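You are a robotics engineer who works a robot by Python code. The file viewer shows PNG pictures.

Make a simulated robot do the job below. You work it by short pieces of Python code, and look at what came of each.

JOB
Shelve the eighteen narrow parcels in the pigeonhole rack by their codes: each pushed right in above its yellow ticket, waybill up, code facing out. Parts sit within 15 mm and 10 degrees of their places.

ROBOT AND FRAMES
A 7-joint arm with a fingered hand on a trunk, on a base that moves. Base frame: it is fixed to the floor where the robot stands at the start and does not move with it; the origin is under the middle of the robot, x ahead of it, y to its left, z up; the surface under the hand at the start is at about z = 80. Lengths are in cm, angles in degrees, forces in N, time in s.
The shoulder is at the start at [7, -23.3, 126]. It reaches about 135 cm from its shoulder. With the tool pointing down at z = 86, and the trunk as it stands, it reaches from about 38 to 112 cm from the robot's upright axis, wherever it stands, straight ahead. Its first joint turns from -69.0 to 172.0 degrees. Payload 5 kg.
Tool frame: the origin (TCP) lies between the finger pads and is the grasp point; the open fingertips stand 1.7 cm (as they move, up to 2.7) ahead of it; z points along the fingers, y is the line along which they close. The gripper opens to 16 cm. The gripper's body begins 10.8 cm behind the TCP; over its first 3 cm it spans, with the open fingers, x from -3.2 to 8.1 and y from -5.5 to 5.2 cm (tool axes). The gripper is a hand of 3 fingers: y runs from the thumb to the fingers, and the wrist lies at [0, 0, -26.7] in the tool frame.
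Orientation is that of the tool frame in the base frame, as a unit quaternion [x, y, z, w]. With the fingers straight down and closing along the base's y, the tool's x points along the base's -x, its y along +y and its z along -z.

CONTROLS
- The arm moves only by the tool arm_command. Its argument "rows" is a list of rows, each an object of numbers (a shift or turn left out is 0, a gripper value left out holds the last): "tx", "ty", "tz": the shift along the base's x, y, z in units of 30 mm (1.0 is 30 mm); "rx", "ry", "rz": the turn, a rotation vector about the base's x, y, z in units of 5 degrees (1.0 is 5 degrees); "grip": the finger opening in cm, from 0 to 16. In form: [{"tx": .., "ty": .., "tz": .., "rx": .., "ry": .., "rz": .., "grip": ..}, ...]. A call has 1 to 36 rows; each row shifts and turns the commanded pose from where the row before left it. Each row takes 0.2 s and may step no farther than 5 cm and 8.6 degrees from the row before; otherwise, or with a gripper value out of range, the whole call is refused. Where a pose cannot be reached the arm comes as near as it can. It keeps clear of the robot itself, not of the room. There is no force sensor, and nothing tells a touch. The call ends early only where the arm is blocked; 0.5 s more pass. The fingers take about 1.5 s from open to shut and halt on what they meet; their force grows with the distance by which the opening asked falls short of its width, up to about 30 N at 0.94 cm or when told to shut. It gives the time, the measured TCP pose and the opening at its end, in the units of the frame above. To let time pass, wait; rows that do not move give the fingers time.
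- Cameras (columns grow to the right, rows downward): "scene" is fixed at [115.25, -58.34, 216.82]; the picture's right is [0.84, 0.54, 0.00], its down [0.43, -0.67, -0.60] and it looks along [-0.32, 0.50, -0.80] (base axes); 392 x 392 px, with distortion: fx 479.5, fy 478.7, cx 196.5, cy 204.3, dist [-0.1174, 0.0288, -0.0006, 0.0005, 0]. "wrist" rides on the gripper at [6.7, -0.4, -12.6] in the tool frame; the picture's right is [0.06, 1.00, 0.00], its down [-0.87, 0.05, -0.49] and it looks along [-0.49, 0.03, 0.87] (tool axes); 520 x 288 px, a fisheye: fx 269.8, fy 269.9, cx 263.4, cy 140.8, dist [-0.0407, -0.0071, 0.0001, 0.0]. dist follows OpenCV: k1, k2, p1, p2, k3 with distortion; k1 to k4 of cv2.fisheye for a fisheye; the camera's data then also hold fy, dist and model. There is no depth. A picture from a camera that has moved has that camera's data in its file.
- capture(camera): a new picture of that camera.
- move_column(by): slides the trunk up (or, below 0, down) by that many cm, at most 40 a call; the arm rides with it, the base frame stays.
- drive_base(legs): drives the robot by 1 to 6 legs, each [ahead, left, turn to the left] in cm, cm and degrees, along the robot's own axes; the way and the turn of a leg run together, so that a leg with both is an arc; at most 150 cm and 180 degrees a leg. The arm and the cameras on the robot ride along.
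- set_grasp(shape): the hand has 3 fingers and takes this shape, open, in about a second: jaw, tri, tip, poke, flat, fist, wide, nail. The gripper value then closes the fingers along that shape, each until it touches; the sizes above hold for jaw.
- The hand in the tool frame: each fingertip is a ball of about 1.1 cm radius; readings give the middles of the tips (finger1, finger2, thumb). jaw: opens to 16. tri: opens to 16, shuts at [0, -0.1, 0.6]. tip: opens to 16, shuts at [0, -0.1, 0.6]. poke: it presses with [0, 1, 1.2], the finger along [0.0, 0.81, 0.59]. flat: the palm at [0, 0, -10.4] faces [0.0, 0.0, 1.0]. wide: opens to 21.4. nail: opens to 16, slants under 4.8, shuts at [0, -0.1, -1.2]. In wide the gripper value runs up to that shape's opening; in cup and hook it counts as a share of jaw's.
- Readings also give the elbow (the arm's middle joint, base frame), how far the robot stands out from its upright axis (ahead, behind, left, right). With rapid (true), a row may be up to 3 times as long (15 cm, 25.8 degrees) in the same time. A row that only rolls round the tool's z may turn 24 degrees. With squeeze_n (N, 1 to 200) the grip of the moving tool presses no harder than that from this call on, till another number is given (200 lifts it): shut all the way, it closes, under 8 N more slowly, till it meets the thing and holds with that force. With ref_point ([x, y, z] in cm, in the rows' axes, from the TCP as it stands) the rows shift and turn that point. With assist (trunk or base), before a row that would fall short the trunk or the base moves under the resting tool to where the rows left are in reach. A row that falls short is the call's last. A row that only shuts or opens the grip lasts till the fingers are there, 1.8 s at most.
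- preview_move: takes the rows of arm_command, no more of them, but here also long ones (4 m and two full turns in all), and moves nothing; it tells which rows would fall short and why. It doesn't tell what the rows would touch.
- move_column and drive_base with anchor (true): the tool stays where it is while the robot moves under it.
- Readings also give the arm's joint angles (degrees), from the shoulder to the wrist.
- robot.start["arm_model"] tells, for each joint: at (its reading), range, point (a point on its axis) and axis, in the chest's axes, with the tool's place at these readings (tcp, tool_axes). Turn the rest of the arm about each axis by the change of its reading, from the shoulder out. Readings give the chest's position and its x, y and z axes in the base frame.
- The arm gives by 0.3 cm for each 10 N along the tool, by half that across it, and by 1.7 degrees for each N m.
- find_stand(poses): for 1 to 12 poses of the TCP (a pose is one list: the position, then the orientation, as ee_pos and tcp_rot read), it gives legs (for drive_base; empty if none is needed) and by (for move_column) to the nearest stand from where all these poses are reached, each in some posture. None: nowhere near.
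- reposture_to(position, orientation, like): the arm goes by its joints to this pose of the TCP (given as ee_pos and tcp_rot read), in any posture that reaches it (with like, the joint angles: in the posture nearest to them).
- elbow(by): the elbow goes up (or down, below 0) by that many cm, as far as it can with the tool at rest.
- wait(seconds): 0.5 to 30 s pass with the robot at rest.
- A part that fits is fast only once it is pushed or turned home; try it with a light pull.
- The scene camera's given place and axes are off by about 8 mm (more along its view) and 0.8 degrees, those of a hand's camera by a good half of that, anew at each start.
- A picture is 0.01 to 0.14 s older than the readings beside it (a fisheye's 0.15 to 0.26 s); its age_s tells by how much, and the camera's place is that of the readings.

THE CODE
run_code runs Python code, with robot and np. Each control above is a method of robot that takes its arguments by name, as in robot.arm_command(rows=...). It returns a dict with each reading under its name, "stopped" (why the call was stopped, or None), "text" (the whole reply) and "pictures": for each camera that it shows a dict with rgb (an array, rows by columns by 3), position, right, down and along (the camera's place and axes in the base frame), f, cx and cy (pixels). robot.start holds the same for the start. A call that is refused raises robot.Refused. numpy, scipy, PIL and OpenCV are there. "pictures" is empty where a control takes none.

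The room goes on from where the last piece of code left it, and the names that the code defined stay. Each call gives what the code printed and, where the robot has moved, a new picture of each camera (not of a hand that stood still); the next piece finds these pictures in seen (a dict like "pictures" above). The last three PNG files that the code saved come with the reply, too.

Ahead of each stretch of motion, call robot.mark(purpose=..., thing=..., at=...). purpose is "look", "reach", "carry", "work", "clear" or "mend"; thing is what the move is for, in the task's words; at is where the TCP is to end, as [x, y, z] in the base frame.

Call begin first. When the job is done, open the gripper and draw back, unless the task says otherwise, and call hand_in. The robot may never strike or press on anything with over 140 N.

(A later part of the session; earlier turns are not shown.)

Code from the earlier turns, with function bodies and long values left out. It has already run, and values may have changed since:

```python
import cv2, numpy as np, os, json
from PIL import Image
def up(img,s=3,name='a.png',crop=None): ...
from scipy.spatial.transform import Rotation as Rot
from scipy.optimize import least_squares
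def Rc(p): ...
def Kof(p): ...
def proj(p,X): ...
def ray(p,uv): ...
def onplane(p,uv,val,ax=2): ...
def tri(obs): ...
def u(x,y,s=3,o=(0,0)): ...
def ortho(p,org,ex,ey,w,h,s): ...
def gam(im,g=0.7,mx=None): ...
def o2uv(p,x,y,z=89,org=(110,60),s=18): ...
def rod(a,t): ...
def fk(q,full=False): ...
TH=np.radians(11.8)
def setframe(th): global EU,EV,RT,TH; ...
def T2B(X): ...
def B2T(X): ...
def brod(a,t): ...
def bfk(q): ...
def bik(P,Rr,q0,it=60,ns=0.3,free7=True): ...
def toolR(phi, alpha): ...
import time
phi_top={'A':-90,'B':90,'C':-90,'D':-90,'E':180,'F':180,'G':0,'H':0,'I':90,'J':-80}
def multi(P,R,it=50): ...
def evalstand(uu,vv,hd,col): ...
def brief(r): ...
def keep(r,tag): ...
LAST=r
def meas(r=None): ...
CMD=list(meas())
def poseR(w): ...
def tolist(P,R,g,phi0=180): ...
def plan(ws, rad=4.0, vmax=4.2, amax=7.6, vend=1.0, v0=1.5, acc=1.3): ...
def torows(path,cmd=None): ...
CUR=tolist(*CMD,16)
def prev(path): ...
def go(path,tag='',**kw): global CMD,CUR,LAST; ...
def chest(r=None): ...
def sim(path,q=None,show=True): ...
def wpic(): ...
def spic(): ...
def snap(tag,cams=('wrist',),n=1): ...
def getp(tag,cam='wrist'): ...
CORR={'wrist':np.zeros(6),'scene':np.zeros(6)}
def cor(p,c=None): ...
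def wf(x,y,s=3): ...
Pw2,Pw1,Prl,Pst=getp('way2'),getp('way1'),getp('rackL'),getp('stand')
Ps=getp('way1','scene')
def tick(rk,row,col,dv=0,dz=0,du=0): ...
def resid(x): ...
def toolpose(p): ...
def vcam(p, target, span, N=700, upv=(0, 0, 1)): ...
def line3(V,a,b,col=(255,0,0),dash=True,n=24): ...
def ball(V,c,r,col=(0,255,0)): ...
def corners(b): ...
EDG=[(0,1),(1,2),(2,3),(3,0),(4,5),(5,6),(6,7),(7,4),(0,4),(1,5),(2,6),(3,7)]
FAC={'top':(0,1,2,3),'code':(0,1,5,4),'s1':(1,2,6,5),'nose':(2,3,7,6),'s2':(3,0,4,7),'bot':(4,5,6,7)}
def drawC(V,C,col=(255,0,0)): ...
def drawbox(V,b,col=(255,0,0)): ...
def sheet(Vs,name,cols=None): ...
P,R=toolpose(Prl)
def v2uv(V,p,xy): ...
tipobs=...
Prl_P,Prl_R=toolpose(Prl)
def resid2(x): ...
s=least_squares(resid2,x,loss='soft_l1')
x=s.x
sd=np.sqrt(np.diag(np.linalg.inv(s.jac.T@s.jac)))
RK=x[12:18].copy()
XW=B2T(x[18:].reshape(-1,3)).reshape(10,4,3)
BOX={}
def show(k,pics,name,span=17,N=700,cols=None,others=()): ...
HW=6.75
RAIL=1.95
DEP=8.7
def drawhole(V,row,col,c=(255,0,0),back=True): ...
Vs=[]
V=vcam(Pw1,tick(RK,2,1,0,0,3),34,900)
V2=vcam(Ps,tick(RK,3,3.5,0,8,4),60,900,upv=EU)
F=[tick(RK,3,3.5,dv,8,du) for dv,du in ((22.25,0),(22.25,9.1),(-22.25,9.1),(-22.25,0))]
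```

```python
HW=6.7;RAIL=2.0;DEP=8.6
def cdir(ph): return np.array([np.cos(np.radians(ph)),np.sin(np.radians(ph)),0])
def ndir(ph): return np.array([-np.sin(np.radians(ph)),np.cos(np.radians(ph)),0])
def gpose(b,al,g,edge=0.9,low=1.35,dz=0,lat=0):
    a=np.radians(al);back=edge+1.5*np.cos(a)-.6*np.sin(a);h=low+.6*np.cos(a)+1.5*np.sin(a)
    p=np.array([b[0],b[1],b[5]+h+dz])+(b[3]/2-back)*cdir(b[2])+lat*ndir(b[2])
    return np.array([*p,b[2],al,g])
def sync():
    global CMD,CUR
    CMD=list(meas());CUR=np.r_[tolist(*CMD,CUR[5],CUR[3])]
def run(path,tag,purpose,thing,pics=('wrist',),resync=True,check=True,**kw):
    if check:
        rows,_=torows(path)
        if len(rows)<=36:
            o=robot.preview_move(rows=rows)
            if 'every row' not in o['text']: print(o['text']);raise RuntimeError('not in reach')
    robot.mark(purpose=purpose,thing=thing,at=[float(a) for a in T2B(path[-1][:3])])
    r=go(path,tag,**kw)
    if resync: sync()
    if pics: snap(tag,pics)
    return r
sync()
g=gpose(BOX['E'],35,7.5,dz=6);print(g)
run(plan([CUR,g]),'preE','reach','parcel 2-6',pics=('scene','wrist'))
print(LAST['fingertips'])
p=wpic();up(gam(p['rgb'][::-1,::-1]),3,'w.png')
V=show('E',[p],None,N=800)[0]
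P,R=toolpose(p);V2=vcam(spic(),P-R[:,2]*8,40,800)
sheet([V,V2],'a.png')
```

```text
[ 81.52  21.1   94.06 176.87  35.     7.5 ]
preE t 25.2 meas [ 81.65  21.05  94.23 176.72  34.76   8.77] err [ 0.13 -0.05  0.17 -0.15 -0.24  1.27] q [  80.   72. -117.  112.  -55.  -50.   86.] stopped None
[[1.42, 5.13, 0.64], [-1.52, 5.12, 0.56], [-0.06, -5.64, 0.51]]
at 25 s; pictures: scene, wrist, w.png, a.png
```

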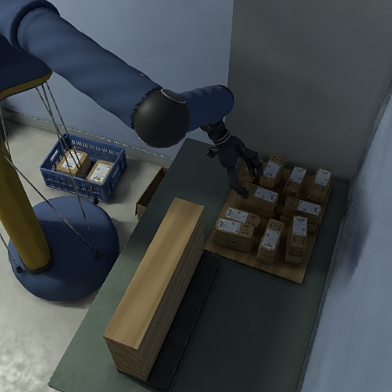

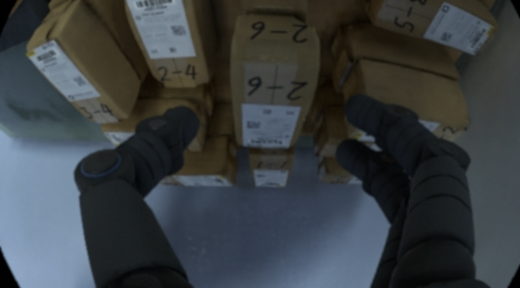

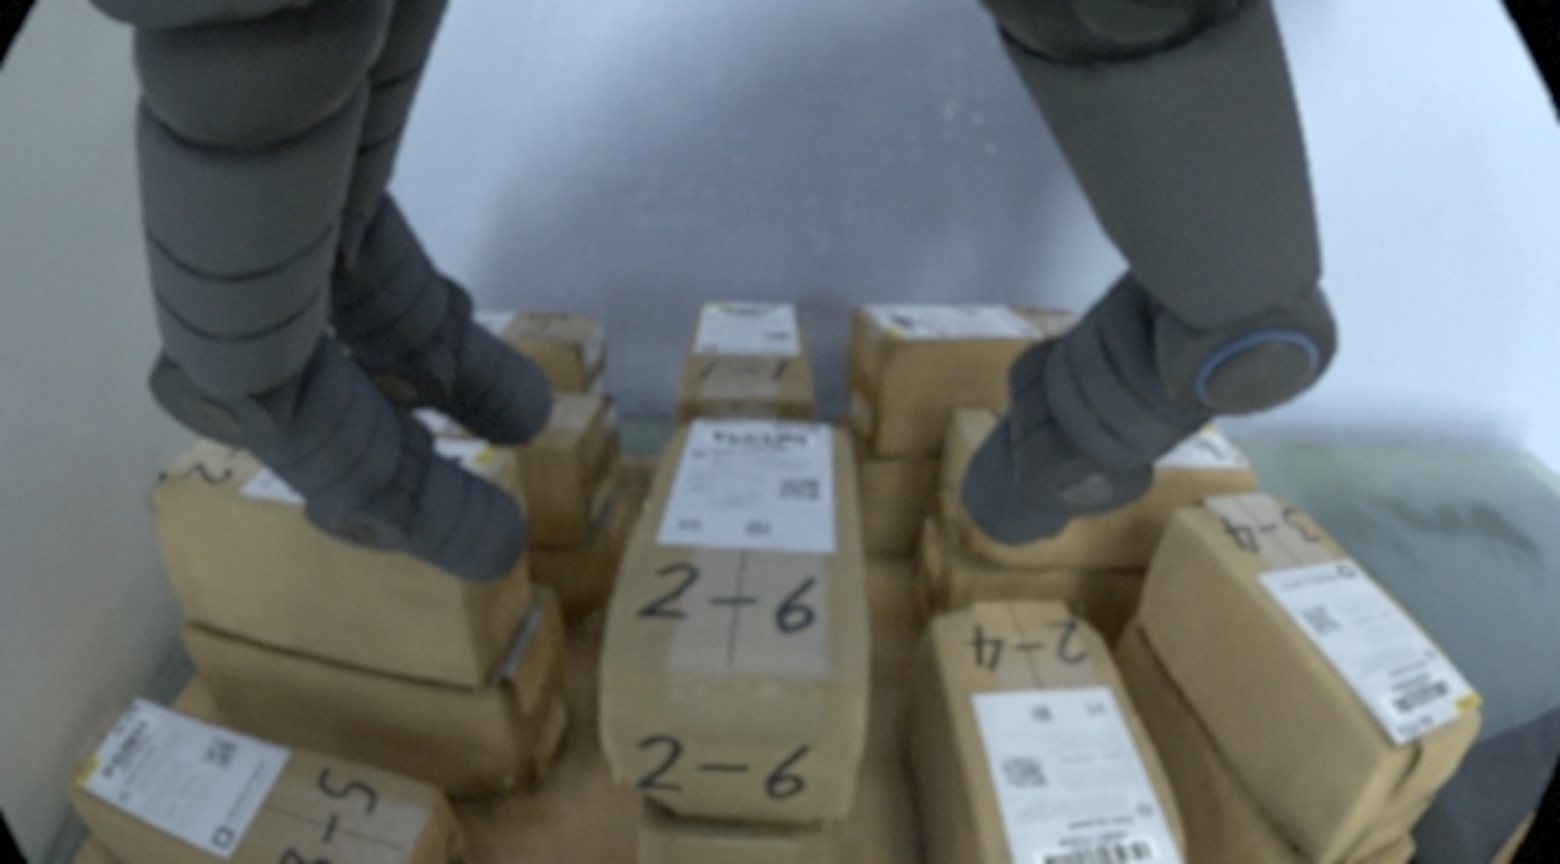

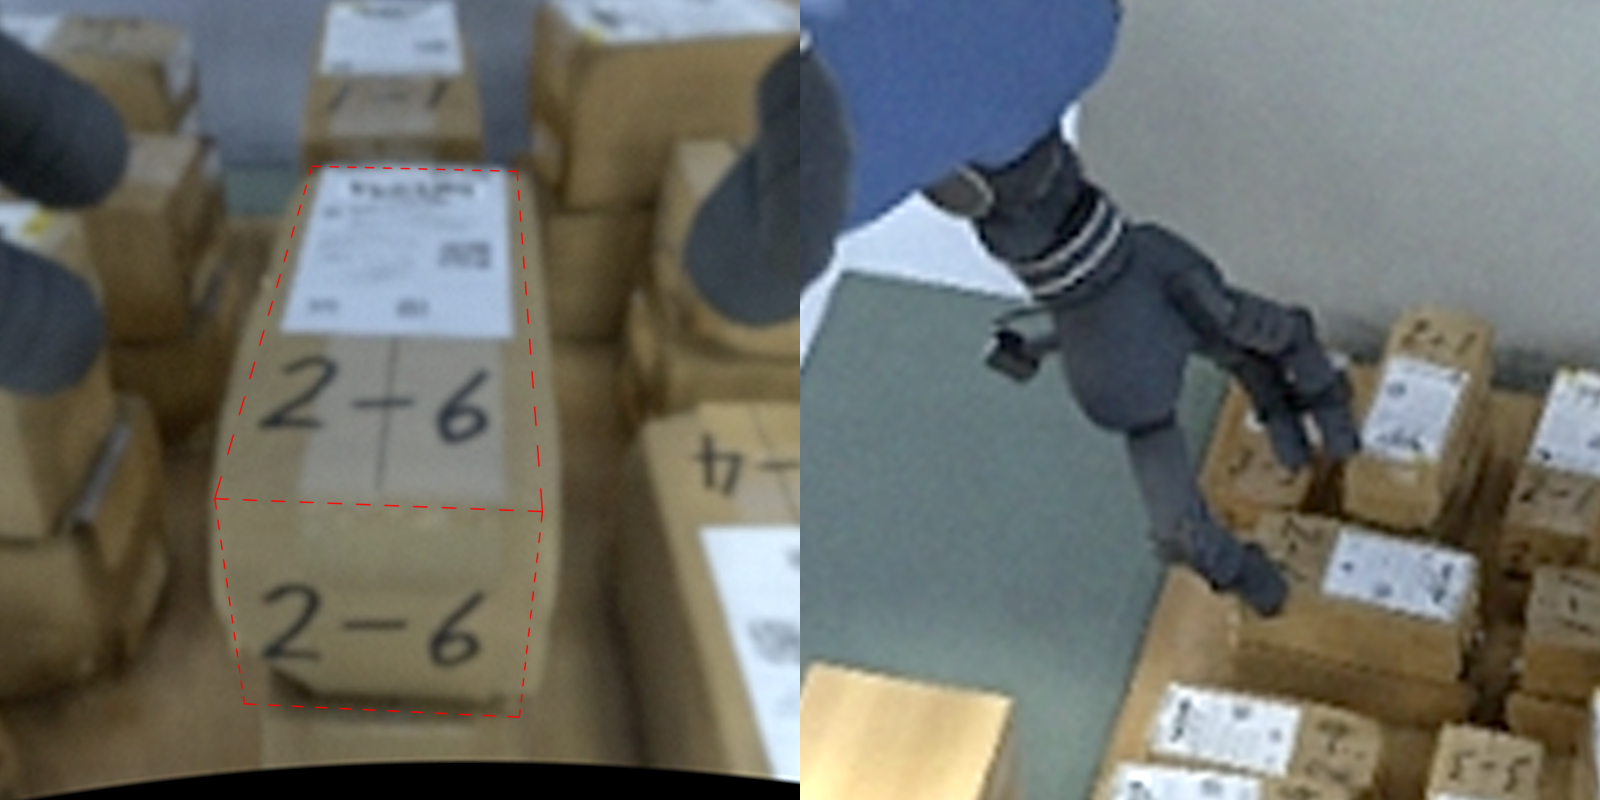

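```python
r=snap('preE',('wrist',));p=wpic();up(gam(p['rgb'][::-1,::-1]),3,'w.png')
def intool(p):
    P,R=toolpose(p);q=cor(p);q=dict(q);q['position']=R.T@(q['position']-P)
    for k in ('right','down','along'): q[k]=R.T@q[k]
    return q
CT=intool(p);print(CT['position'],CT['along'])
for nm,xy,xx in (('thumb PIP',(1258,372),1.35),('thumb DIP',(1085,487),1.2),('thumb tip',(1015,492),0),('thumb MCP',(1130,15),1.6),('f1 PIP',(205,410),2.8),('f1 DIP',(362,530),2.7),('f1 tip',(478,530),1.5),('f2 tip',(505,398),-1.5),('open thumb PIP',(1232,378),1.35),('open thumb DIP',(1215,492),1.2),('open f1 PIP',(190,400),2.8),('open f1 DIP',(258,505),2.7)):
    print(nm,onplane(CT,wf(*xy),xx,0))
q=dict(CT);q['rgb']=p['rgb']
ims=[gam(ortho(q,[xx,12,-12],[0,-1,0],[0,0,1],24,16,32)) for xx in (0,1.5)]
for im in ims:
    for i in range(0,24,2): cv2.line(im,(i*32,0),(i*32,511),(255,255,0) if i==12 else (120,120,0),1)
    for i in range(0,16,2): cv2.line(im,(0,i*32),(767,i*32),(255,255,0) if i==12 else (120,120,0),1)
sheet(ims,'a.png')
```

```text
[  7.14  -1.01 -13.56] [-0.49  0.03  0.87]
thumb PIP [[ 1.35 -7.28 -5.85]]
thumb DIP [[ 1.2  -5.98 -1.95]]
thumb tip [[ 0.   -5.55  0.75]]
thumb MCP [[  1.6   -3.48 -10.73]]
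f1 PIP [[ 2.8   7.14 -5.86]]
f1 DIP [[ 2.7   6.43 -1.69]]
f1 tip [[1.5  5.24 0.79]]
f2 tip [[-1.5   5.24  0.56]]
open thumb PIP [[ 1.35 -6.93 -5.65]]
open thumb DIP [[ 1.2  -8.65 -1.95]]
open f1 PIP [[ 2.8   7.27 -6.12]]
open f1 DIP [[ 2.7   8.53 -2.29]]
at 25 s; pictures: w.png, a.png
```

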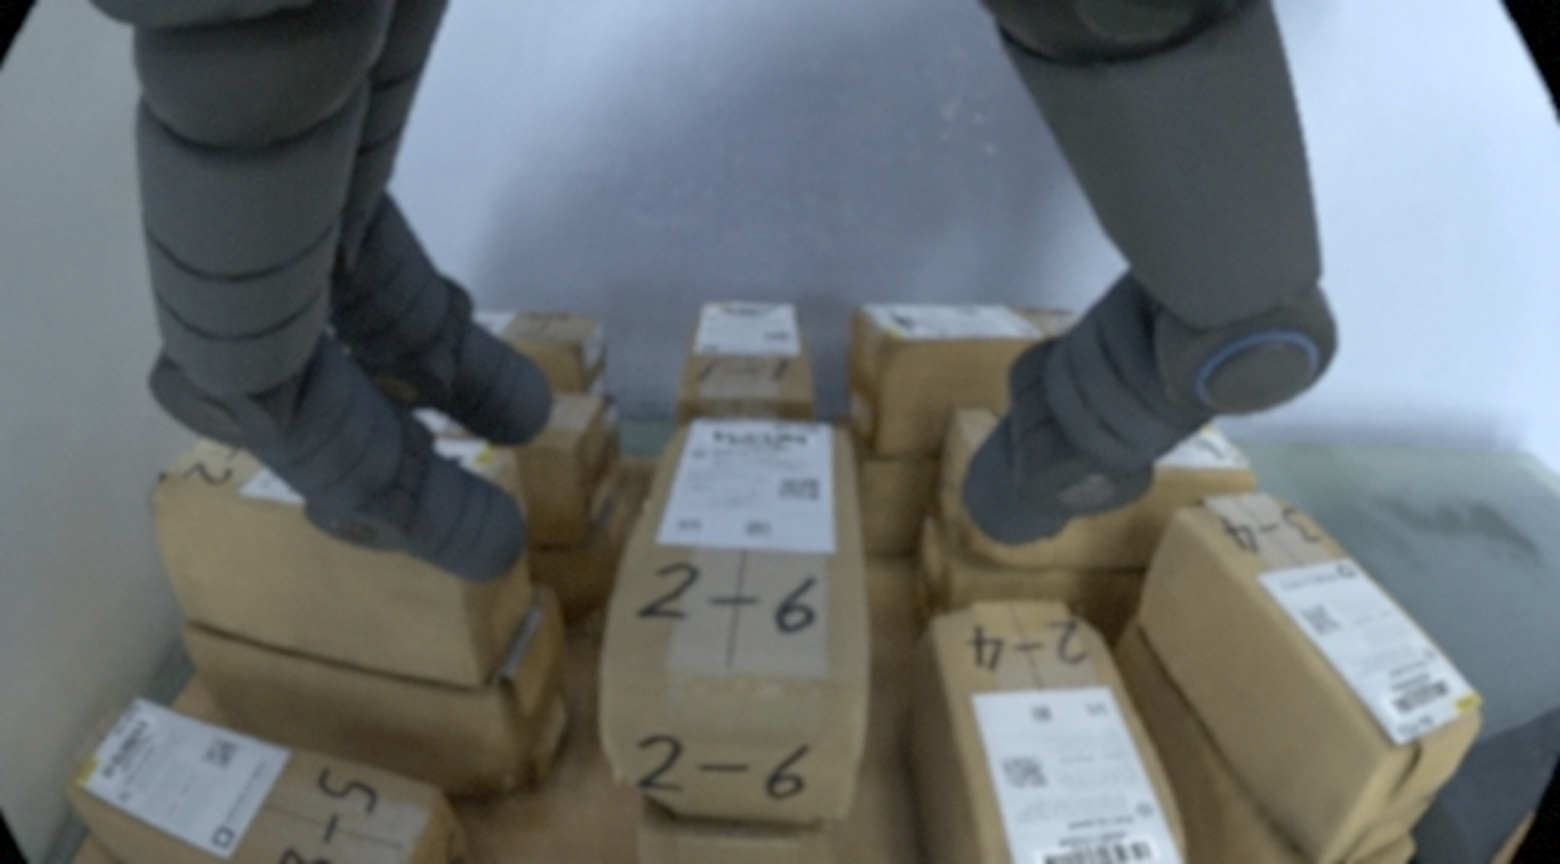

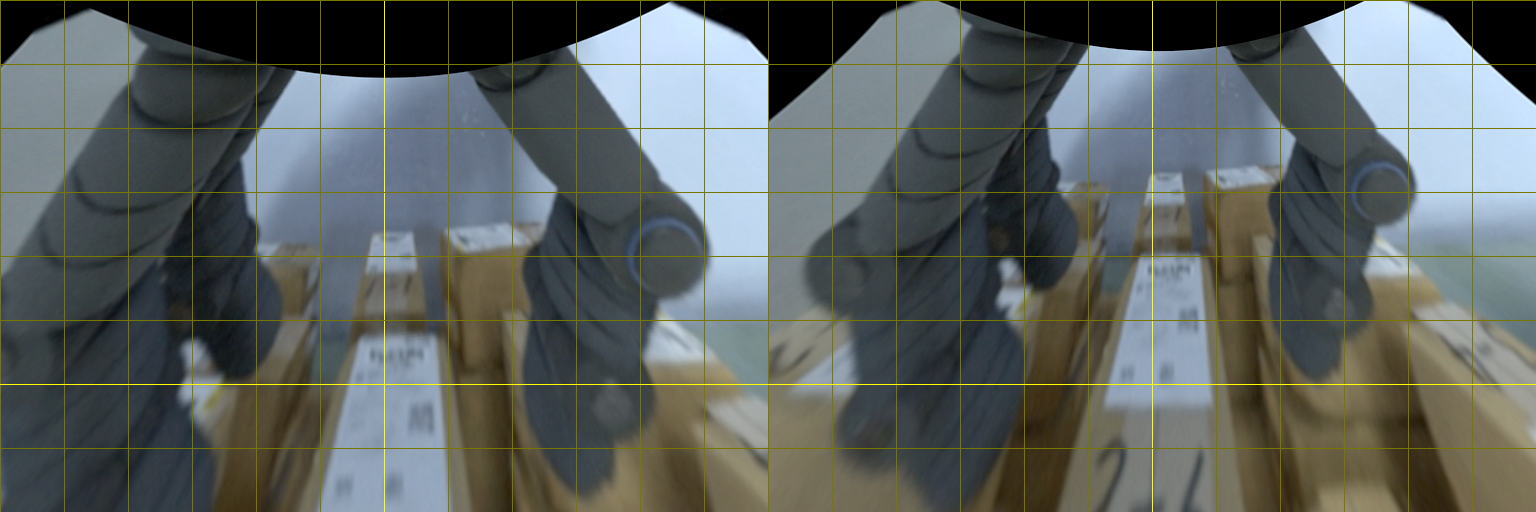

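```python
def fchain(g):
    ty=g/2+1.1;tip=np.array([ty,.58]);m=np.array([3.5,-10.7]);l1=6.15;l2=6.75
    d=tip-m;D=np.linalg.norm(d);a=(l1*l1-l2*l2+D*D)/(2*D);h=np.sqrt(max(l1*l1-a*a,0));e=d/D
    pip=m+a*e+h*np.array([e[1],-e[0]]);dip=pip+(tip-pip)*.61+.1*np.array([1,0])
    return m,pip,dip,tip
def handpts(g,shift=0):
    m,pip,dip,tip=fchain(g);out=[];lab=[]
    for nm,xx,sg in (('rear',1.5,1),('front',-1.5,1),('thumb',0,-1)):
        for a,b,ra,rb in ((tip,dip,1.1,1.18),(dip,pip,1.18,1.38),(pip,m,1.38,1.5)):
            for t in np.linspace(0,1,8):
                q_=a+(b-a)*t;out.append([xx,sg*q_[0],q_[1],ra+(rb-ra)*t]);lab.append(nm)
    for zz in (-13.5,-15):
        for yy in (-2.2,0,2.2): out.append([0,yy,zz,3.5]);lab.append('palm')
    for zz in (-18,-21,-24,-27): out.append([0,0,zz,3.8 if zz>-25 else 5]);lab.append('wrist')
    for yy in (-1.2,.4):
        out.append([7.2,yy-.3,-12.9,1.7]);lab.append('cam')
    return np.array(out),np.array(lab)
def sdbox(X,b):
    d=X-np.array([b[0],b[1],(b[5]+b[6])/2]);q_=np.abs(np.c_[d@cdir(b[2]),d@ndir(b[2]),d[:,2]])-[b[3]/2,b[4]/2,(b[6]-b[5])/2]
    return np.linalg.norm(np.maximum(q_,0),axis=1)+np.minimum(q_.max(1),0)
WALLS={'shelf':np.array([90,51,0,53,10,0,200.]),'wall':np.array([119.4,0,0,10,200,0,200.]),'board':np.array([90,21,0,33.5,45,70,80.3]),'table':np.array([81,-7,0,66,106,70,79.8]),'rack':np.array([69.95,-25.9,.3,9.1,44.6,80,107.9])}
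def clear(w,obst,top=3):
    H_,lab=handpts(w[5]);X=w[:3]+H_[:,:3]@(RT.T@poseR(w)).T;res=[]
    for k,b in obst.items():
        d=sdbox(X,b)-H_[:,3]
        for l in set(lab): res.append((round(float(d[lab==l].min()),2),k,str(l)))
    res.sort();return res[:top]
def gpose(b,al,g,edge=0.85,dep=0.85,dz=0,lat=0,dphi=0):
    a=np.radians(al);back=edge+1.5*np.cos(a)-.6*np.sin(a);h=-dep-(1.5*np.sin(a)-.6*np.cos(a))
    p=np.array([b[0],b[1],b[6]+h+dz])+(b[3]/2-back)*cdir(b[2])+lat*ndir(b[2])
    return np.array([*p,b[2]+dphi,al,g])
LOW={k.lower():np.r_[BOX[k][:5],80.3,BOX[k][5]] for k in 'BCDEFHIJ'}
order='EFCDBIJH'
left={**BOX,**LOW}
for k in order:
    ob={kk:v for kk,v in {**left,**WALLS}.items() if kk not in (k,)}
    for al in ((10,15,20) if k=='B' else (30,40)):
        w=gpose(BOX[k],al,6.2);c_,A_=chest();m,q,ps,err=multi(((T2B(w[:3])-c_)@A_)[None],(A_.T@poseR(w))[None])
        print(k,al,clear(w,ob),'margin',m.round(1),np.round(q[0]))
    left.pop(k)
for k in 'AG':
    ob={kk:v for kk,v in {**left,**WALLS}.items() if kk not in (k,)}
    w=gpose(BOX[k],40,5.8);print(k,clear(w,ob))
```

```text
E 30 [(0.99, 'B', 'front'), (2.11, 'e', 'rear'), (2.59, 'G', 'thumb')] margin [31.] [ 60.  72. -95. 106. -53. -47.  78.]
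E 40 [(1.32, 'B', 'front'), (1.76, 'e', 'rear'), (2.41, 'G', 'thumb')] margin [35.8] [ 43.  72. -79. 108. -48. -63.  72.]
F 30 [(-0.48, 'C', 'rear'), (0.12, 'C', 'front'), (1.09, 'J', 'thumb')] margin [40.2] [ 61.  71. -93.  89. -44. -35.  58.]
F 40 [(-0.77, 'C', 'rear'), (0.03, 'C', 'front'), (1.21, 'J', 'thumb')] margin [50.8] [ 57.  71. -93.  92. -33. -47.  54.]
C 30 [(-0.89, 'B', 'front'), (-0.21, 'B', 'rear'), (0.34, 'D', 'thumb')] margin [52.6] [ 60.  71. -93.  74. -31.  14. -29.]
C 40 [(-1.09, 'B', 'front'), (0.01, 'B', 'rear'), (0.58, 'D', 'thumb')] margin [61.9] [ 48.  72. -82.  73. -22.  20. -31.]
D 30 [(1.75, 'd', 'rear'), (2.06, 'c', 'rear'), (2.38, 'd', 'thumb')] margin [47.4] [ 64.  62. -94.  55. -37.  24. -36.]
D 40 [(0.74, 'J', 'cam'), (1.42, 'd', 'rear'), (1.72, 'c', 'rear')] margin [53.4] [ 58.  64. -91.  55. -25.  31. -34.]
B 10 [(-2.67, 'shelf', 'cam'), (-1.21, 'shelf', 'wrist'), (2.17, 'shelf', 'palm')] margin [13.8] [  82.   47. -114.   68.  -70.    3.  168.]
B 15 [(-3.7, 'shelf', 'cam'), (-3.58, 'shelf', 'wrist'), (0.82, 'shelf', 'palm')] margin [10.6] [  83.   42. -117.   64.  -73.    5.  167.]
B 20 [(-5.9, 'shelf', 'wrist'), (-4.67, 'shelf', 'cam'), (-0.52, 'shelf', 'palm')] margin [7.6] [  83.   38. -121.   59.  -76.    8.  167.]
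I 30 [(-2.59, 'J', 'rear'), (-1.66, 'J', 'front'), (-0.04, 'j', 'rear')] margin [4.9] [  77.   51. -119.   56.  -79.   -1.  151.]
I 40 [(-2.75, 'J', 'rear'), (-1.81, 'J', 'front'), (-0.44, 'j', 'rear')] margin [0.2] [  23.   31.    9.   63.  -29. -115.   55.]
J 30 [(2.37, 'j', 'rear'), (2.99, 'wall', 'thumb'), (3.04, 'j', 'thumb')] margin [41.8] [  62.   72. -100.   49.  -42.   43.  -62.]
J 40 [(2.0, 'j', 'rear'), (2.8, 'wall', 'thumb'), (2.84, 'j', 'thumb')] margin [42.7] [  59.   72. -103.   45.  -27.   57.  -54.]
H 30 [(1.75, 'G', 'thumb'), (1.95, 'h', 'rear'), (2.6, 'h', 'thumb')] margin [9.4] [  78.   62. -125.   54.  -75.   39. -148.]
H 40 [(1.54, 'G', 'thumb'), (1.61, 'h', 'rear'), (2.41, 'h', 'thumb')] margin [-2.4] [  57.   51. -141.   20.   84.  110.   -6.]
A [(-1.51, 'b', 'thumb'), (0.52, 'board', 'rear'), (1.02, 'table', 'rear')]
G [(-0.82, 'h', 'rear'), (-0.6, 'h', 'front'), (-0.42, 'e', 'thumb')]
at 25 s; pictures: none, as the robot has not moved
```

```python
BOX['E'][1]-=0.08;BOX['E'][4]=5.2;BOX['E'][5]=85.5
g=gpose(BOX['E'],40,6.6);mid=gpose(BOX['E'],39,6.6,dz=3)
path=plan([CUR,mid,g],vmax=2,vend=.5,v0=1,acc=.6);path[:,5]=6.6
run(path,'gE','reach','parcel 2-6');print(LAST['fingertips'])
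p=wpic();V=show('E',[p],None,N=800)[0];P,R=toolpose(p)
for t in p['tips']: ball(V,P+R@t,1.1)
sheet([V],'a.png')
```

```text
gE t 26.9 meas [ 81.21  21.05  89.   176.76  40.11   6.53] err [-0.14  0.02 -0.06 -0.11  0.11 -0.07] q [  75.   69. -120.  109.  -46.  -58.   85.] stopped None
[[1.53, 4.29, 0.53], [-1.45, 4.31, 0.56], [-0.01, -4.54, 0.54]]
at 27 s; pictures: scene, wrist, a.png
```

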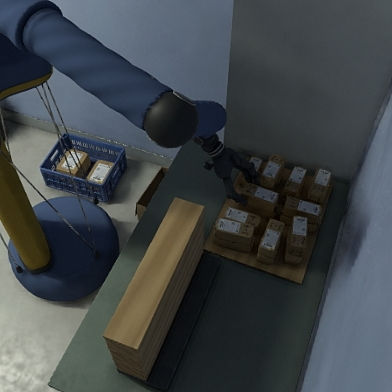

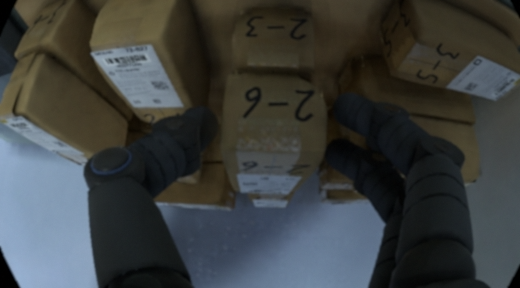

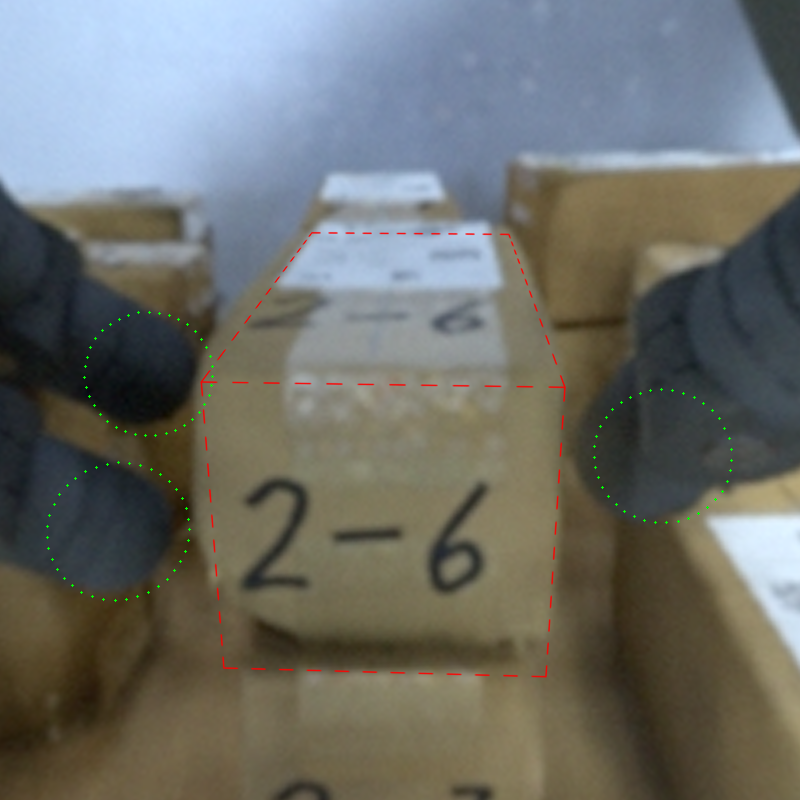

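```python
from scipy.ndimage import map_coordinates, gaussian_filter1d
WB={}
for k,c in zip('ABCDEFGHIJ',XW): WB[k]=np.array([*c.mean(0),BOX[k][2],7.25,4.36])   # u,v,z,phi,len,wid
def wbcorners(w):
    c=cdir(w[3]);n=ndir(w[3]);return T2B(np.array([w[:3]+i*w[4]/2*c+j*w[5]/2*n for i,j in ((1,1),(1,-1),(-1,-1),(-1,1))]))
TKW=np.array([4.5,1.85])
def tkcorners(rk,r_,c_,tk): return np.array([tick(rk,r_,c_,i*tk[0]/2,j*tk[1]/2) for i,j in ((1,1),(1,-1),(-1,-1),(-1,1))])
def chan(p,kind):
    key='_'+kind
    if key not in p:
        im=p['rgb'].astype(np.float32)
        p[key]=cv2.GaussianBlur(im[...,2] if kind=='wb' else np.minimum(im[...,0],im[...,1])-im[...,2],(0,0),.6)
    return p[key]
def occluded(p,X,boxes):
    pc=cor(p);o=pc['position'];occ=np.zeros(len(X),bool)
    D=X-o;dist=np.linalg.norm(D,axis=1);D=D/dist[:,None]
    if p['cam']=='wrist' or True:
        P,R=toolpose(p);H_,lab=handpts(p.get('open') or 16);m=(lab!='cam')&((lab!='palm')&(lab!='wrist') if p['cam']=='wrist' else True)
        C=P+H_[m,:3]@R.T-o;t=D@C.T;d2=(C*C).sum(1)-t*t
        occ|=((d2<(H_[m,3]+.45)**2)&(t>0)&(t<dist[:,None])).any(1)
    for b in boxes:
        A=np.c_[cdir(b[2]),ndir(b[2]),[0,0,1]];oo=(B2T(o)-[b[0],b[1],(b[5]+b[6])/2])@A;dd=B2T(D)@A;hs=np.array([b[3]/2+.3,b[4]/2+.3,(b[6]-b[5])/2+.1])
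        with np.errstate(divide='ignore',invalid='ignore'):
            t1=(-hs-oo)/dd;t2=(hs-oo)/dd
        tn=np.minimum(t1,t2).max(1);tf=np.maximum(t1,t2).min(1);occ|=(tn<tf)&(tn>0)&(tn<dist-.3)
    return occ
def edges(p,C,kind,boxes=(),rng=3.5,n=6,pc=None):
    pc=pc or cor(p);ch=chan(p,kind);out=[];ce=proj(pc,C.mean(0))[0];ss=np.arange(-rng-1.5,rng+1.51,.25);h,w=ch.shape
    ref=map_coordinates(ch,proj(pc,C.mean(0)+.6*(C-C.mean(0)))[:,::-1].T,order=1).max()
    for e in range(4):
        a,b=C[e],C[(e+1)%4];ts=np.linspace(.15,.85,n);X=a+ts[:,None]*(b-a);occ=occluded(p,X,boxes)
        uv=proj(pc,X);tg=proj(pc,X+.02*(b-a))-uv
        if np.linalg.norm(proj(pc,(a+b)/2)[0]-ce)<2.5: continue
        for t,q_,g_,oc in zip(ts,uv,tg,occ):
            if oc or not(6<q_[0]<w-7 and 6<q_[1]<h-7): continue
            if p['cam']=='wrist' and np.hypot(q_[0]-260,q_[1]-144)>255: continue
            g_=g_/np.linalg.norm(g_);nn=np.array([g_[1],-g_[0]]);nn*=np.sign(nn@(q_-ce))
            pr=np.mean([map_coordinates(ch,(q_+k*g_+ss[:,None]*nn)[:,::-1].T,order=3,prefilter=False) for k in (-1,0,1)],0)
            d=-np.gradient(pr,.25);i=6+np.argmax(d[6:-6])
            if i in (6,len(d)-7) or d[i]<max(.07*ref,1.5): continue
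            den=d[i-2]-2*d[i]+d[i+2];off=.5*(d[i-2]-d[i+2])/den*.5 if den<0 else 0
            out.append((e,t,q_+(ss[i]+off)*nn,nn))
    return out
def pack(o): return (np.array([a[0] for a in o]),np.array([a[1] for a in o]),np.array([a[2] for a in o]),np.array([a[3] for a in o]))
def eres(pc,C,o,bias=0):
    e,t,uv,nn=o;X=C[e]+t[:,None]*(C[(e+1)%4]-C[e]);return ((proj(pc,X)-uv)*nn).sum(1)+bias
def jig(p,d):
    q=dict(p);q['position']=p['position']+d[:3];R=Rc(p)@Rot.from_rotvec(np.radians(d[3:])).as_matrix();q['right'],q['down'],q['along']=R;return q
RACKB=WALLS['rack']
def fullBA(views,iters=2,tips=()):
    # views: list of (pic, waybill keys, boxes present, use tickets)
    global RK,TKW
    keys=sorted(set(k for v in views for k in v[1]))
    for it in range(iters):
        O=[]
        for vi,(p,ks,bx,tk) in enumerate(views):
            for k in ks:
                o=edges(p,wbcorners(WB[k]),'wb',[b for kk,b in bx.items() if kk!=k]+[RACKB],rng=3.5 if p['cam']=='wrist' else 1.5)
                if len(o)>=6:O.append((vi,k,pack(o)))
            if tk:
                for r_ in (1,2,3):
                    for c_ in range(1,7):
                        o=edges(p,tkcorners(RK,r_,c_,TKW),'tk',[b for kk,b in bx.items()],n=3,rng=2.5)
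                        if len(o)>=8:O.append((vi,(r_,c_),pack(o)))
        nv=len(views)
        def f(x):
            J=x[23:23+6*nv].reshape(-1,6);Wb=x[23+6*nv:].reshape(-1,6)
            pcs=[jig(cor(v[0],x[:6] if v[0]['cam']=='wrist' else x[6:12]),J[i]) for i,v in enumerate(views)]
            out=[x[:6]/.45,x[6:12]/.8,x[20:23]/.3,(J/[.05,.05,.05,.08,.08,.08]).ravel()]
            for vi,k,o in O:
                if isinstance(k,str): out.append(eres(pcs[vi],wbcorners(Wb[keys.index(k)]),o,x[20 if views[vi][0]['cam']=='wrist' else 22])/.6)
                else: out.append(eres(pcs[vi],tkcorners(x[12:18],*k,x[18:20]),o,x[21])/.6)
            for p,t,uv in tips:
                P,R=toolpose(p);out.append((proj(cor(p,x[:6]),P+R@t)[0]-uv)/2)
            return np.concatenate(out)
        x0=np.r_[CORR['wrist'],CORR['scene'],RK,TKW,0,0,0,np.zeros(6*nv),np.concatenate([WB[k] for k in keys])]
        s=least_squares(f,x0,loss='soft_l1',max_nfev=8);x=s.x
        CORR['wrist']=x[:6].copy();CORR['scene']=x[6:12].copy();RK=x[12:18].copy();TKW=x[18:20].copy()
        for k,w in zip(keys,x[23+6*nv:].reshape(-1,6)): WB[k]=w.copy()
        sd=np.sqrt(np.diag(np.linalg.pinv(s.jac.T@s.jac)))
        print('wrist',x[:6],sd[:6],'rack',x[12:20],sd[12:15],'bias',x[20:23],'med',np.median(np.abs(s.fun)).round(2),len(s.fun))
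    print('scene',CORR['scene']);print(x[23:23+6*nv].reshape(-1,6))
    for k in keys: print(k,WB[k])
Ppe,Pge=getp('preE'),getp('gE')
allb={**BOX,**LOW}
VIEWS=[(Pst,'ABCDEFGHIJ',allb,False),(Prl,'',{},True),(Pw1,'EGH',allb,True),(Pw2,'ABCDEFGHIJ',allb,False),(Ppe,'AEGHF',allb,False),(Pge,'AG',allb,False),(Ps,'ABCDEFGHIJ',allb,False)]
tipo=[(Prl,t,uv) for t,uv in tipobs]+[(Pge,np.array(t),v2uv(V,Pge,xy)) for t,xy in zip([[1.5,4.3,.57],[-1.5,4.3,.57],[0,-4.5,.52]],[(106,529),(140,368),(648,453)])]
t0=time.time();fullBA(VIEWS,2,tipo);print(time.time()-t0)
```

```text
wrist [-0.61  0.08 -0.67 -0.   -0.07 -0.11] [0.1  0.06 0.13 0.1  0.11 0.08] rack [ 65.37 -25.84  83.85   0.32   7.29   7.98   4.37   1.87] [0.14 0.13 0.12] bias [0.1  0.16 0.01] med 0.24 1215
wrist [-0.61  0.04 -0.63  0.04 -0.07 -0.15] [0.1  0.06 0.13 0.1  0.1  0.08] rack [ 65.39 -25.82  83.84   0.31   7.28   7.97   4.36   1.86] [0.14 0.13 0.12] bias [0.19 0.2  0.05] med 0.24 1249
scene [ 0.01 -0.35  0.53  0.01 -0.32  0.72]
[[-0.03  0.04  0.01 -0.05 -0.01 -0.05]
 [ 0.    0.   -0.    0.01 -0.03  0.01]
 [ 0.02  0.02  0.03 -0.01  0.03  0.  ]
 [-0.01 -0.03  0.11  0.03 -0.01 -0.02]
 [ 0.07  0.03 -0.08  0.    0.04 -0.03]
 [-0.02 -0.02 -0.16 -0.06 -0.05  0.08]
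 [-0.   -0.    0.    0.01 -0.02  0.02]]
A [ 79.    37.29  84.79 -93.08   7.     4.27]
B [86.37 31.5  91.13 84.76  7.42  4.34]
C [ 95.46  34.8   88.99 -95.43   7.13   4.38]
D [104.03  36.53  89.5  -93.87   7.06   4.26]
E [ 87.75  20.77  90.52 176.88   7.21   4.27]
F [102.53  21.24  90.05 180.61   7.06   4.29]
G [80.45 12.57 85.8  -1.12  7.04  4.25]
H [80.11  4.58 89.98  5.08  7.09  4.29]
I [93.95  5.19 89.03 86.71  7.2   4.43]
J [101.45  12.28  91.03 -79.33   7.11   4.38]
7.351062297821045
at 27 s; pictures: none, as the robot has not moved
```

```python
def grip(gv,tag,purpose,thing,pics=('wrist',),**kw):
    global LAST,CUR
    robot.mark(purpose=purpose,thing=thing,at=[float(a) for a in CMD[0]])
    r=robot.arm_command(rows=[{'grip':gv}],**kw);LAST=r;CUR[5]=gv
    print(tag,'t',r['t'],'open',r['opening'],'tips',r['fingertips'],'pose',tolist(*meas(r),r['opening'],CUR[3]),r['stopped'])
    if pics: snap(tag,pics)
    return r
def box_from_wb(k):
    w=WB[k];BOX[k][:2]=w[:2]+OFFW.get(k,2.1)*cdir(w[3])[:2];BOX[k][2]=w[3];BOX[k][6]=w[2]
OFFW={}
for k in 'ABCDEFGHIJ': box_from_wb(k)
grip(0,'hE','reach','parcel 2-6',squeeze_n=20)
Vs=[]
for p in (Pge,wpic()):
    V=show('E',[p],None,N=800)[0];P,R=toolpose(p)
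    for t in p['tips']: ball(V,P+R@t,1.1)
    Vs.append(V)
sheet(Vs,'a.png')
```

```text
hE t 28.2 open 5.21 tips [[1.52, 3.55, 0.6], [-1.47, 3.69, 0.59], [0.02, -3.71, 0.4]] pose [ 81.22  21.06  89.   176.77  39.89   5.21] None
at 28 s; pictures: scene, wrist, a.png
```

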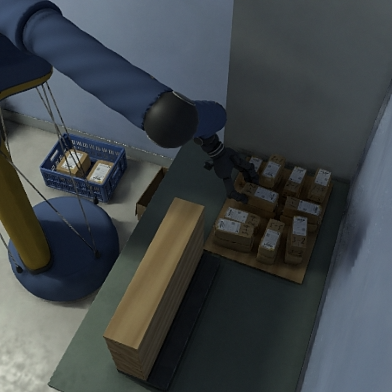

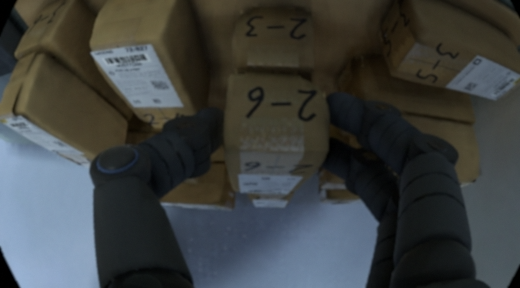

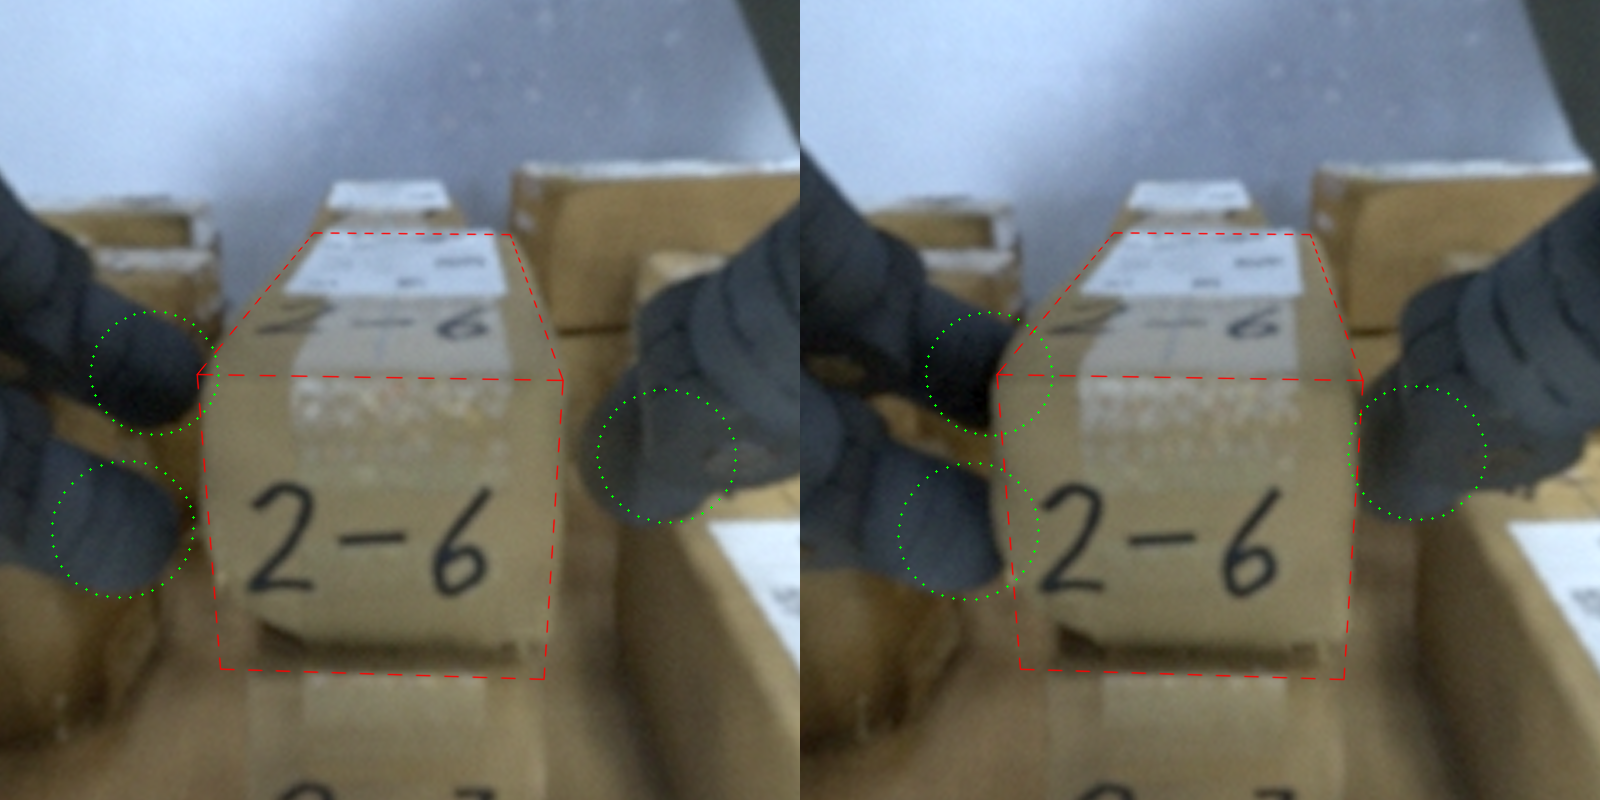

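```python
def holec(row,col): return B2T(tick(RK,row,col,0,RAIL/2))
c_,A_=chest()
def margin(ws,c=None,A=None):
    c=c_ if c is None else c;A=A_ if A is None else A
    return multi(np.array([(T2B(w[:3])-c)@A for w in ws]),np.array([A.T@poseR(w) for w in ws]))
for al in (30,40):
  for row in (1,2,3):
    ws=[[53,vv,holec(row,1)[2]+4,180,al,5] for vv in [12,2]+[holec(row,c)[1] for c in range(1,7)]]
    print(al,row,margin(ws)[0].round(0))
# other stands
ws=[];nm=[]
for row in (1,3):
    for vv in (2,-7.6,-15,-25,-44):
        for uu in (53,62):
            ws.append([uu,vv,holec(row,1)[2]+4,180,38,5]);nm.append(f'r{row},{vv},{uu}')
for k,al in (('C',40),('D',40),('F',40),('H',30),('I',30),('J',40),('G',30),('A',40)):
    for dz in (0,6): ws.append(gpose(BOX[k],al,6,dz=dz));nm.append(k+str(dz))
for k,ph,al in (('d',-94,40),('d',86,0),('f',180,40),('j',100,30),('j',-80,40),('i',87,30)):
    b=LOW[k].copy();b[2]=ph;ws.append(gpose(b,al,6));nm.append(k+str(ph))
res=[]
for uu in (-22,-18,-14,-10,-7.5):
  for vv in (10,16):
    for hd in (40,50,60,70,80):
        m=margin(ws,T2B([uu,vv,155]),rod([0,0,1],np.radians(hd)+TH))[0]
        res.append((m.min(),np.sort(m)[:6].mean(),uu,vv,hd,[(nm[i],round(m[i])) for i in np.argsort(m)[:6]]))
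res.sort(key=lambda r:-r[0]-r[1])
for r_ in res[:10]: print(np.round(r_[:5],1),r_[5])
print(B2T(c_))
```

```text
30 1 [11.  9. 11. 14. 19. 24. 28. 24.]
30 2 [ 2.  1.  4.  7. 11. 17. 24. 20.]
30 3 [-7. -8. -5.  0.  5. 11. 18. 23.]
40 1 [11. 11.  8.  9. 10. 10.  9.  7.]
40 2 [ 2.  2. -1.  5.  8.  8.  7.  2.]
40 3 [-7. -8. -5.  0.  5.  9.  7.  4.]
[ -2.3   1.3 -14.   16.   60. ] [('j-80', -2), ('r3,2,53', 0), ('r3,-44,53', 0), ('H6', 2), ('r3,-7.6,53', 3), ('I6', 4)]
[ -1.4   0.1 -14.   10.   60. ] [('d86', -1), ('j-80', -1), ('r3,2,53', -1), ('r3,-44,53', 0), ('r3,-7.6,53', 1), ('H6', 3)]
[ -2.    0.5 -10.   16.   40. ] [('r3,2,53', -2), ('d86', -1), ('r3,-7.6,53', 0), ('G0', 0), ('r3,-15,53', 3), ('I6', 3)]
[ -3.7   1.7 -10.   16.   50. ] [('r3,2,53', -4), ('r3,-7.6,53', 0), ('I6', 3), ('H6', 3), ('r3,-15,53', 3), ('r3,2,62', 5)]
[ -3.7   1.  -10.   10.   50. ] [('r3,2,53', -4), ('r3,-7.6,53', -3), ('r3,-15,53', 0), ('I6', 2), ('r3,2,62', 5), ('r3,-7.6,62', 5)]
[-4.2  1.1 -7.5 16.  40. ] [('r3,2,53', -4), ('r3,-7.6,53', -2), ('r3,-15,53', 1), ('I6', 3), ('r3,2,62', 4), ('r3,-7.6,62', 5)]
[ -2.7  -0.7 -10.   10.   40. ] [('d86', -3), ('G0', -2), ('r3,-7.6,53', -2), ('r3,2,53', -1), ('r3,-15,53', 0), ('I6', 3)]
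[ -4.1   0.4 -10.   16.   60. ] [('r3,2,53', -4), ('r3,-44,53', -2), ('r3,-7.6,53', 1), ('r3,-25,53', 2), ('H6', 3), ('I6', 3)]
[ -3.1  -1.  -14.   16.   50. ] [('j-80', -3), ('d86', -2), ('G0', -2), ('H0', 0), ('r3,2,53', 0), ('G6', 1)]
[-4.1 -1.2 -7.5 10.  40. ] [('r3,-7.6,53', -4), ('r3,2,53', -3), ('r3,-15,53', -2), ('d86', -1), ('I6', 2), ('r3,2,62', 2)]
[ -6.55  15.54 154.07]
at 28 s; pictures: none, as the robot has not moved
```

```python
HELD={}
def hold(k,b,lat=None):
    w=tolist(*meas(),LAST['opening'],b[2]);d=np.array([b[0],b[1],b[5]])-w[:3]
    HELD.clear();HELD.update(k=k,al=w[4],ax=-d@cdir(w[3]),lat=0.0 if lat is None else lat,dz=d[2],L=b[3],W=LAST['opening']+.05,H=b[6]-b[5],pitch=0.,dphi=0.)
    print(HELD,'lat before',d@ndir(w[3]))
def heldcorners(w=None,p=None):
    # corners of the held parcel (base frame) for a hand pose
    P,R=(T2B(w[:3]),poseR(w)) if w is not None else toolpose(p)
    h=HELD;R0=toolR(180,h['al']);b=np.array([h['ax'],-h['lat'],180+h['dphi'],h['L'],h['W'],h['dz'],h['dz']+h['H']])
    C=corners(b)@rod(EV,np.radians(h['pitch'])).T
    return P+(C@R0)@R.T
def placepose(row,col,depth,dv=0,dz=0,yaw=0,g=0,dal=0):
    # nose depth inside the face, sideways offset dv of the axis at the face, bottom dz above the floor (at the face)
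    w=np.array([0,0,0,180+RK[3]+yaw-HELD['dphi'],HELD['al']+HELD['pitch']+dal,g],float);C=B2T(heldcorners(w))
    nose=C[[6,7]].mean(0);tail=C[[4,5]].mean(0);e=(nose-tail)/np.linalg.norm(nose-tail)
    w[:3]=B2T(tick(RK,row,col,dv,RAIL/2+dz))+e*depth-nose
    return w
def showheld(p,row,col,name='a.png',span=20,N=900,extra=()):
    C=heldcorners(p=p);V=vcam(p,C.mean(0),span,N);drawC(V,C)
    if row:
        for c2_ in (col-1,col,col+1):
            if 1<=c2_<=6: drawhole(V,row,c2_,(0,255,255),back=False)
    if name: sheet([V]+list(extra),name)
    return V
hold('E',BOX['E'])
pre=placepose(2,6,-1.5,-.15,.45);print(pre)
a=CUR.copy();a[2]+=7.5;a[0]-=.5
path=plan([CUR,a,[53,18,96,180,40,0],[52.5,-20,96,180,40,0],[52,pre[1],pre[2],pre[3],pre[4],0],pre],rad=[3.5,12,8,1.5],vmax=4.5);path[:,5]=0
print(len(path));S=sim(path,show=False);print(S[:,-1].max())
run(path,'piE','carry','parcel 2-6',pics=('scene','wrist'));print(LAST['fingertips'])
showheld(wpic(),2,6,extra=[showheld(getp('hE'),0,0,None)]);up(gam(wpic()['rgb'][::-1,::-1]),3,'w.png')
```

```text
{'k': 'E', 'al': np.float64(39.892484555017), 'ax': np.float64(4.434854611485021), 'lat': 0.0, 'dz': np.float64(-3.5), 'L': np.float64(12.0), 'W': 5.26, 'H': np.float64(5.018066607696042), 'pitch': 0.0, 'dphi': 0.0} lat before -0.0830680670618803
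[ 53.56 -44.23  96.76 180.31  39.89   0.  ]
24
41.3933682823212
would fall short: row 14, 15, 16, 17, 18, 19, 20, 21, 22, 23 (row 14: joint 3, 5 at its end (1 is at the shoulder); short by 4.4 cm and 1.0 degrees; another posture of the arm reaches the last pose; with assist the robot looks for a place from which the rows are in reach)
fingertips at the last pose, as now bent (base frame): [[60.0, -29.0, 95.4], [62.3, -28.5, 97.3], [62.5, -35.9, 96.5]]
Traceback (most recent call last):
  File "code26", line 31, in <module>
    run(path,'piE','carry','parcel 2-6',pics=('scene','wrist'));print(LAST['fingertips'])
    ~~~^^^^^^^^^^^^^^^^^^^^^^^^^^^^^^^^^^^^^^^^^^^^^^^^^^^^^^^^
  File "code19", line 17, in run
    if 'every row' not in o['text']: print(o['text']);raise RuntimeError('not in reach')
                                                      ^^^^^^^^^^^^^^^^^^^^^^^^^^^^^^^^^^
RuntimeError: not in reach
at 28 s; pictures: scene, wrist
```

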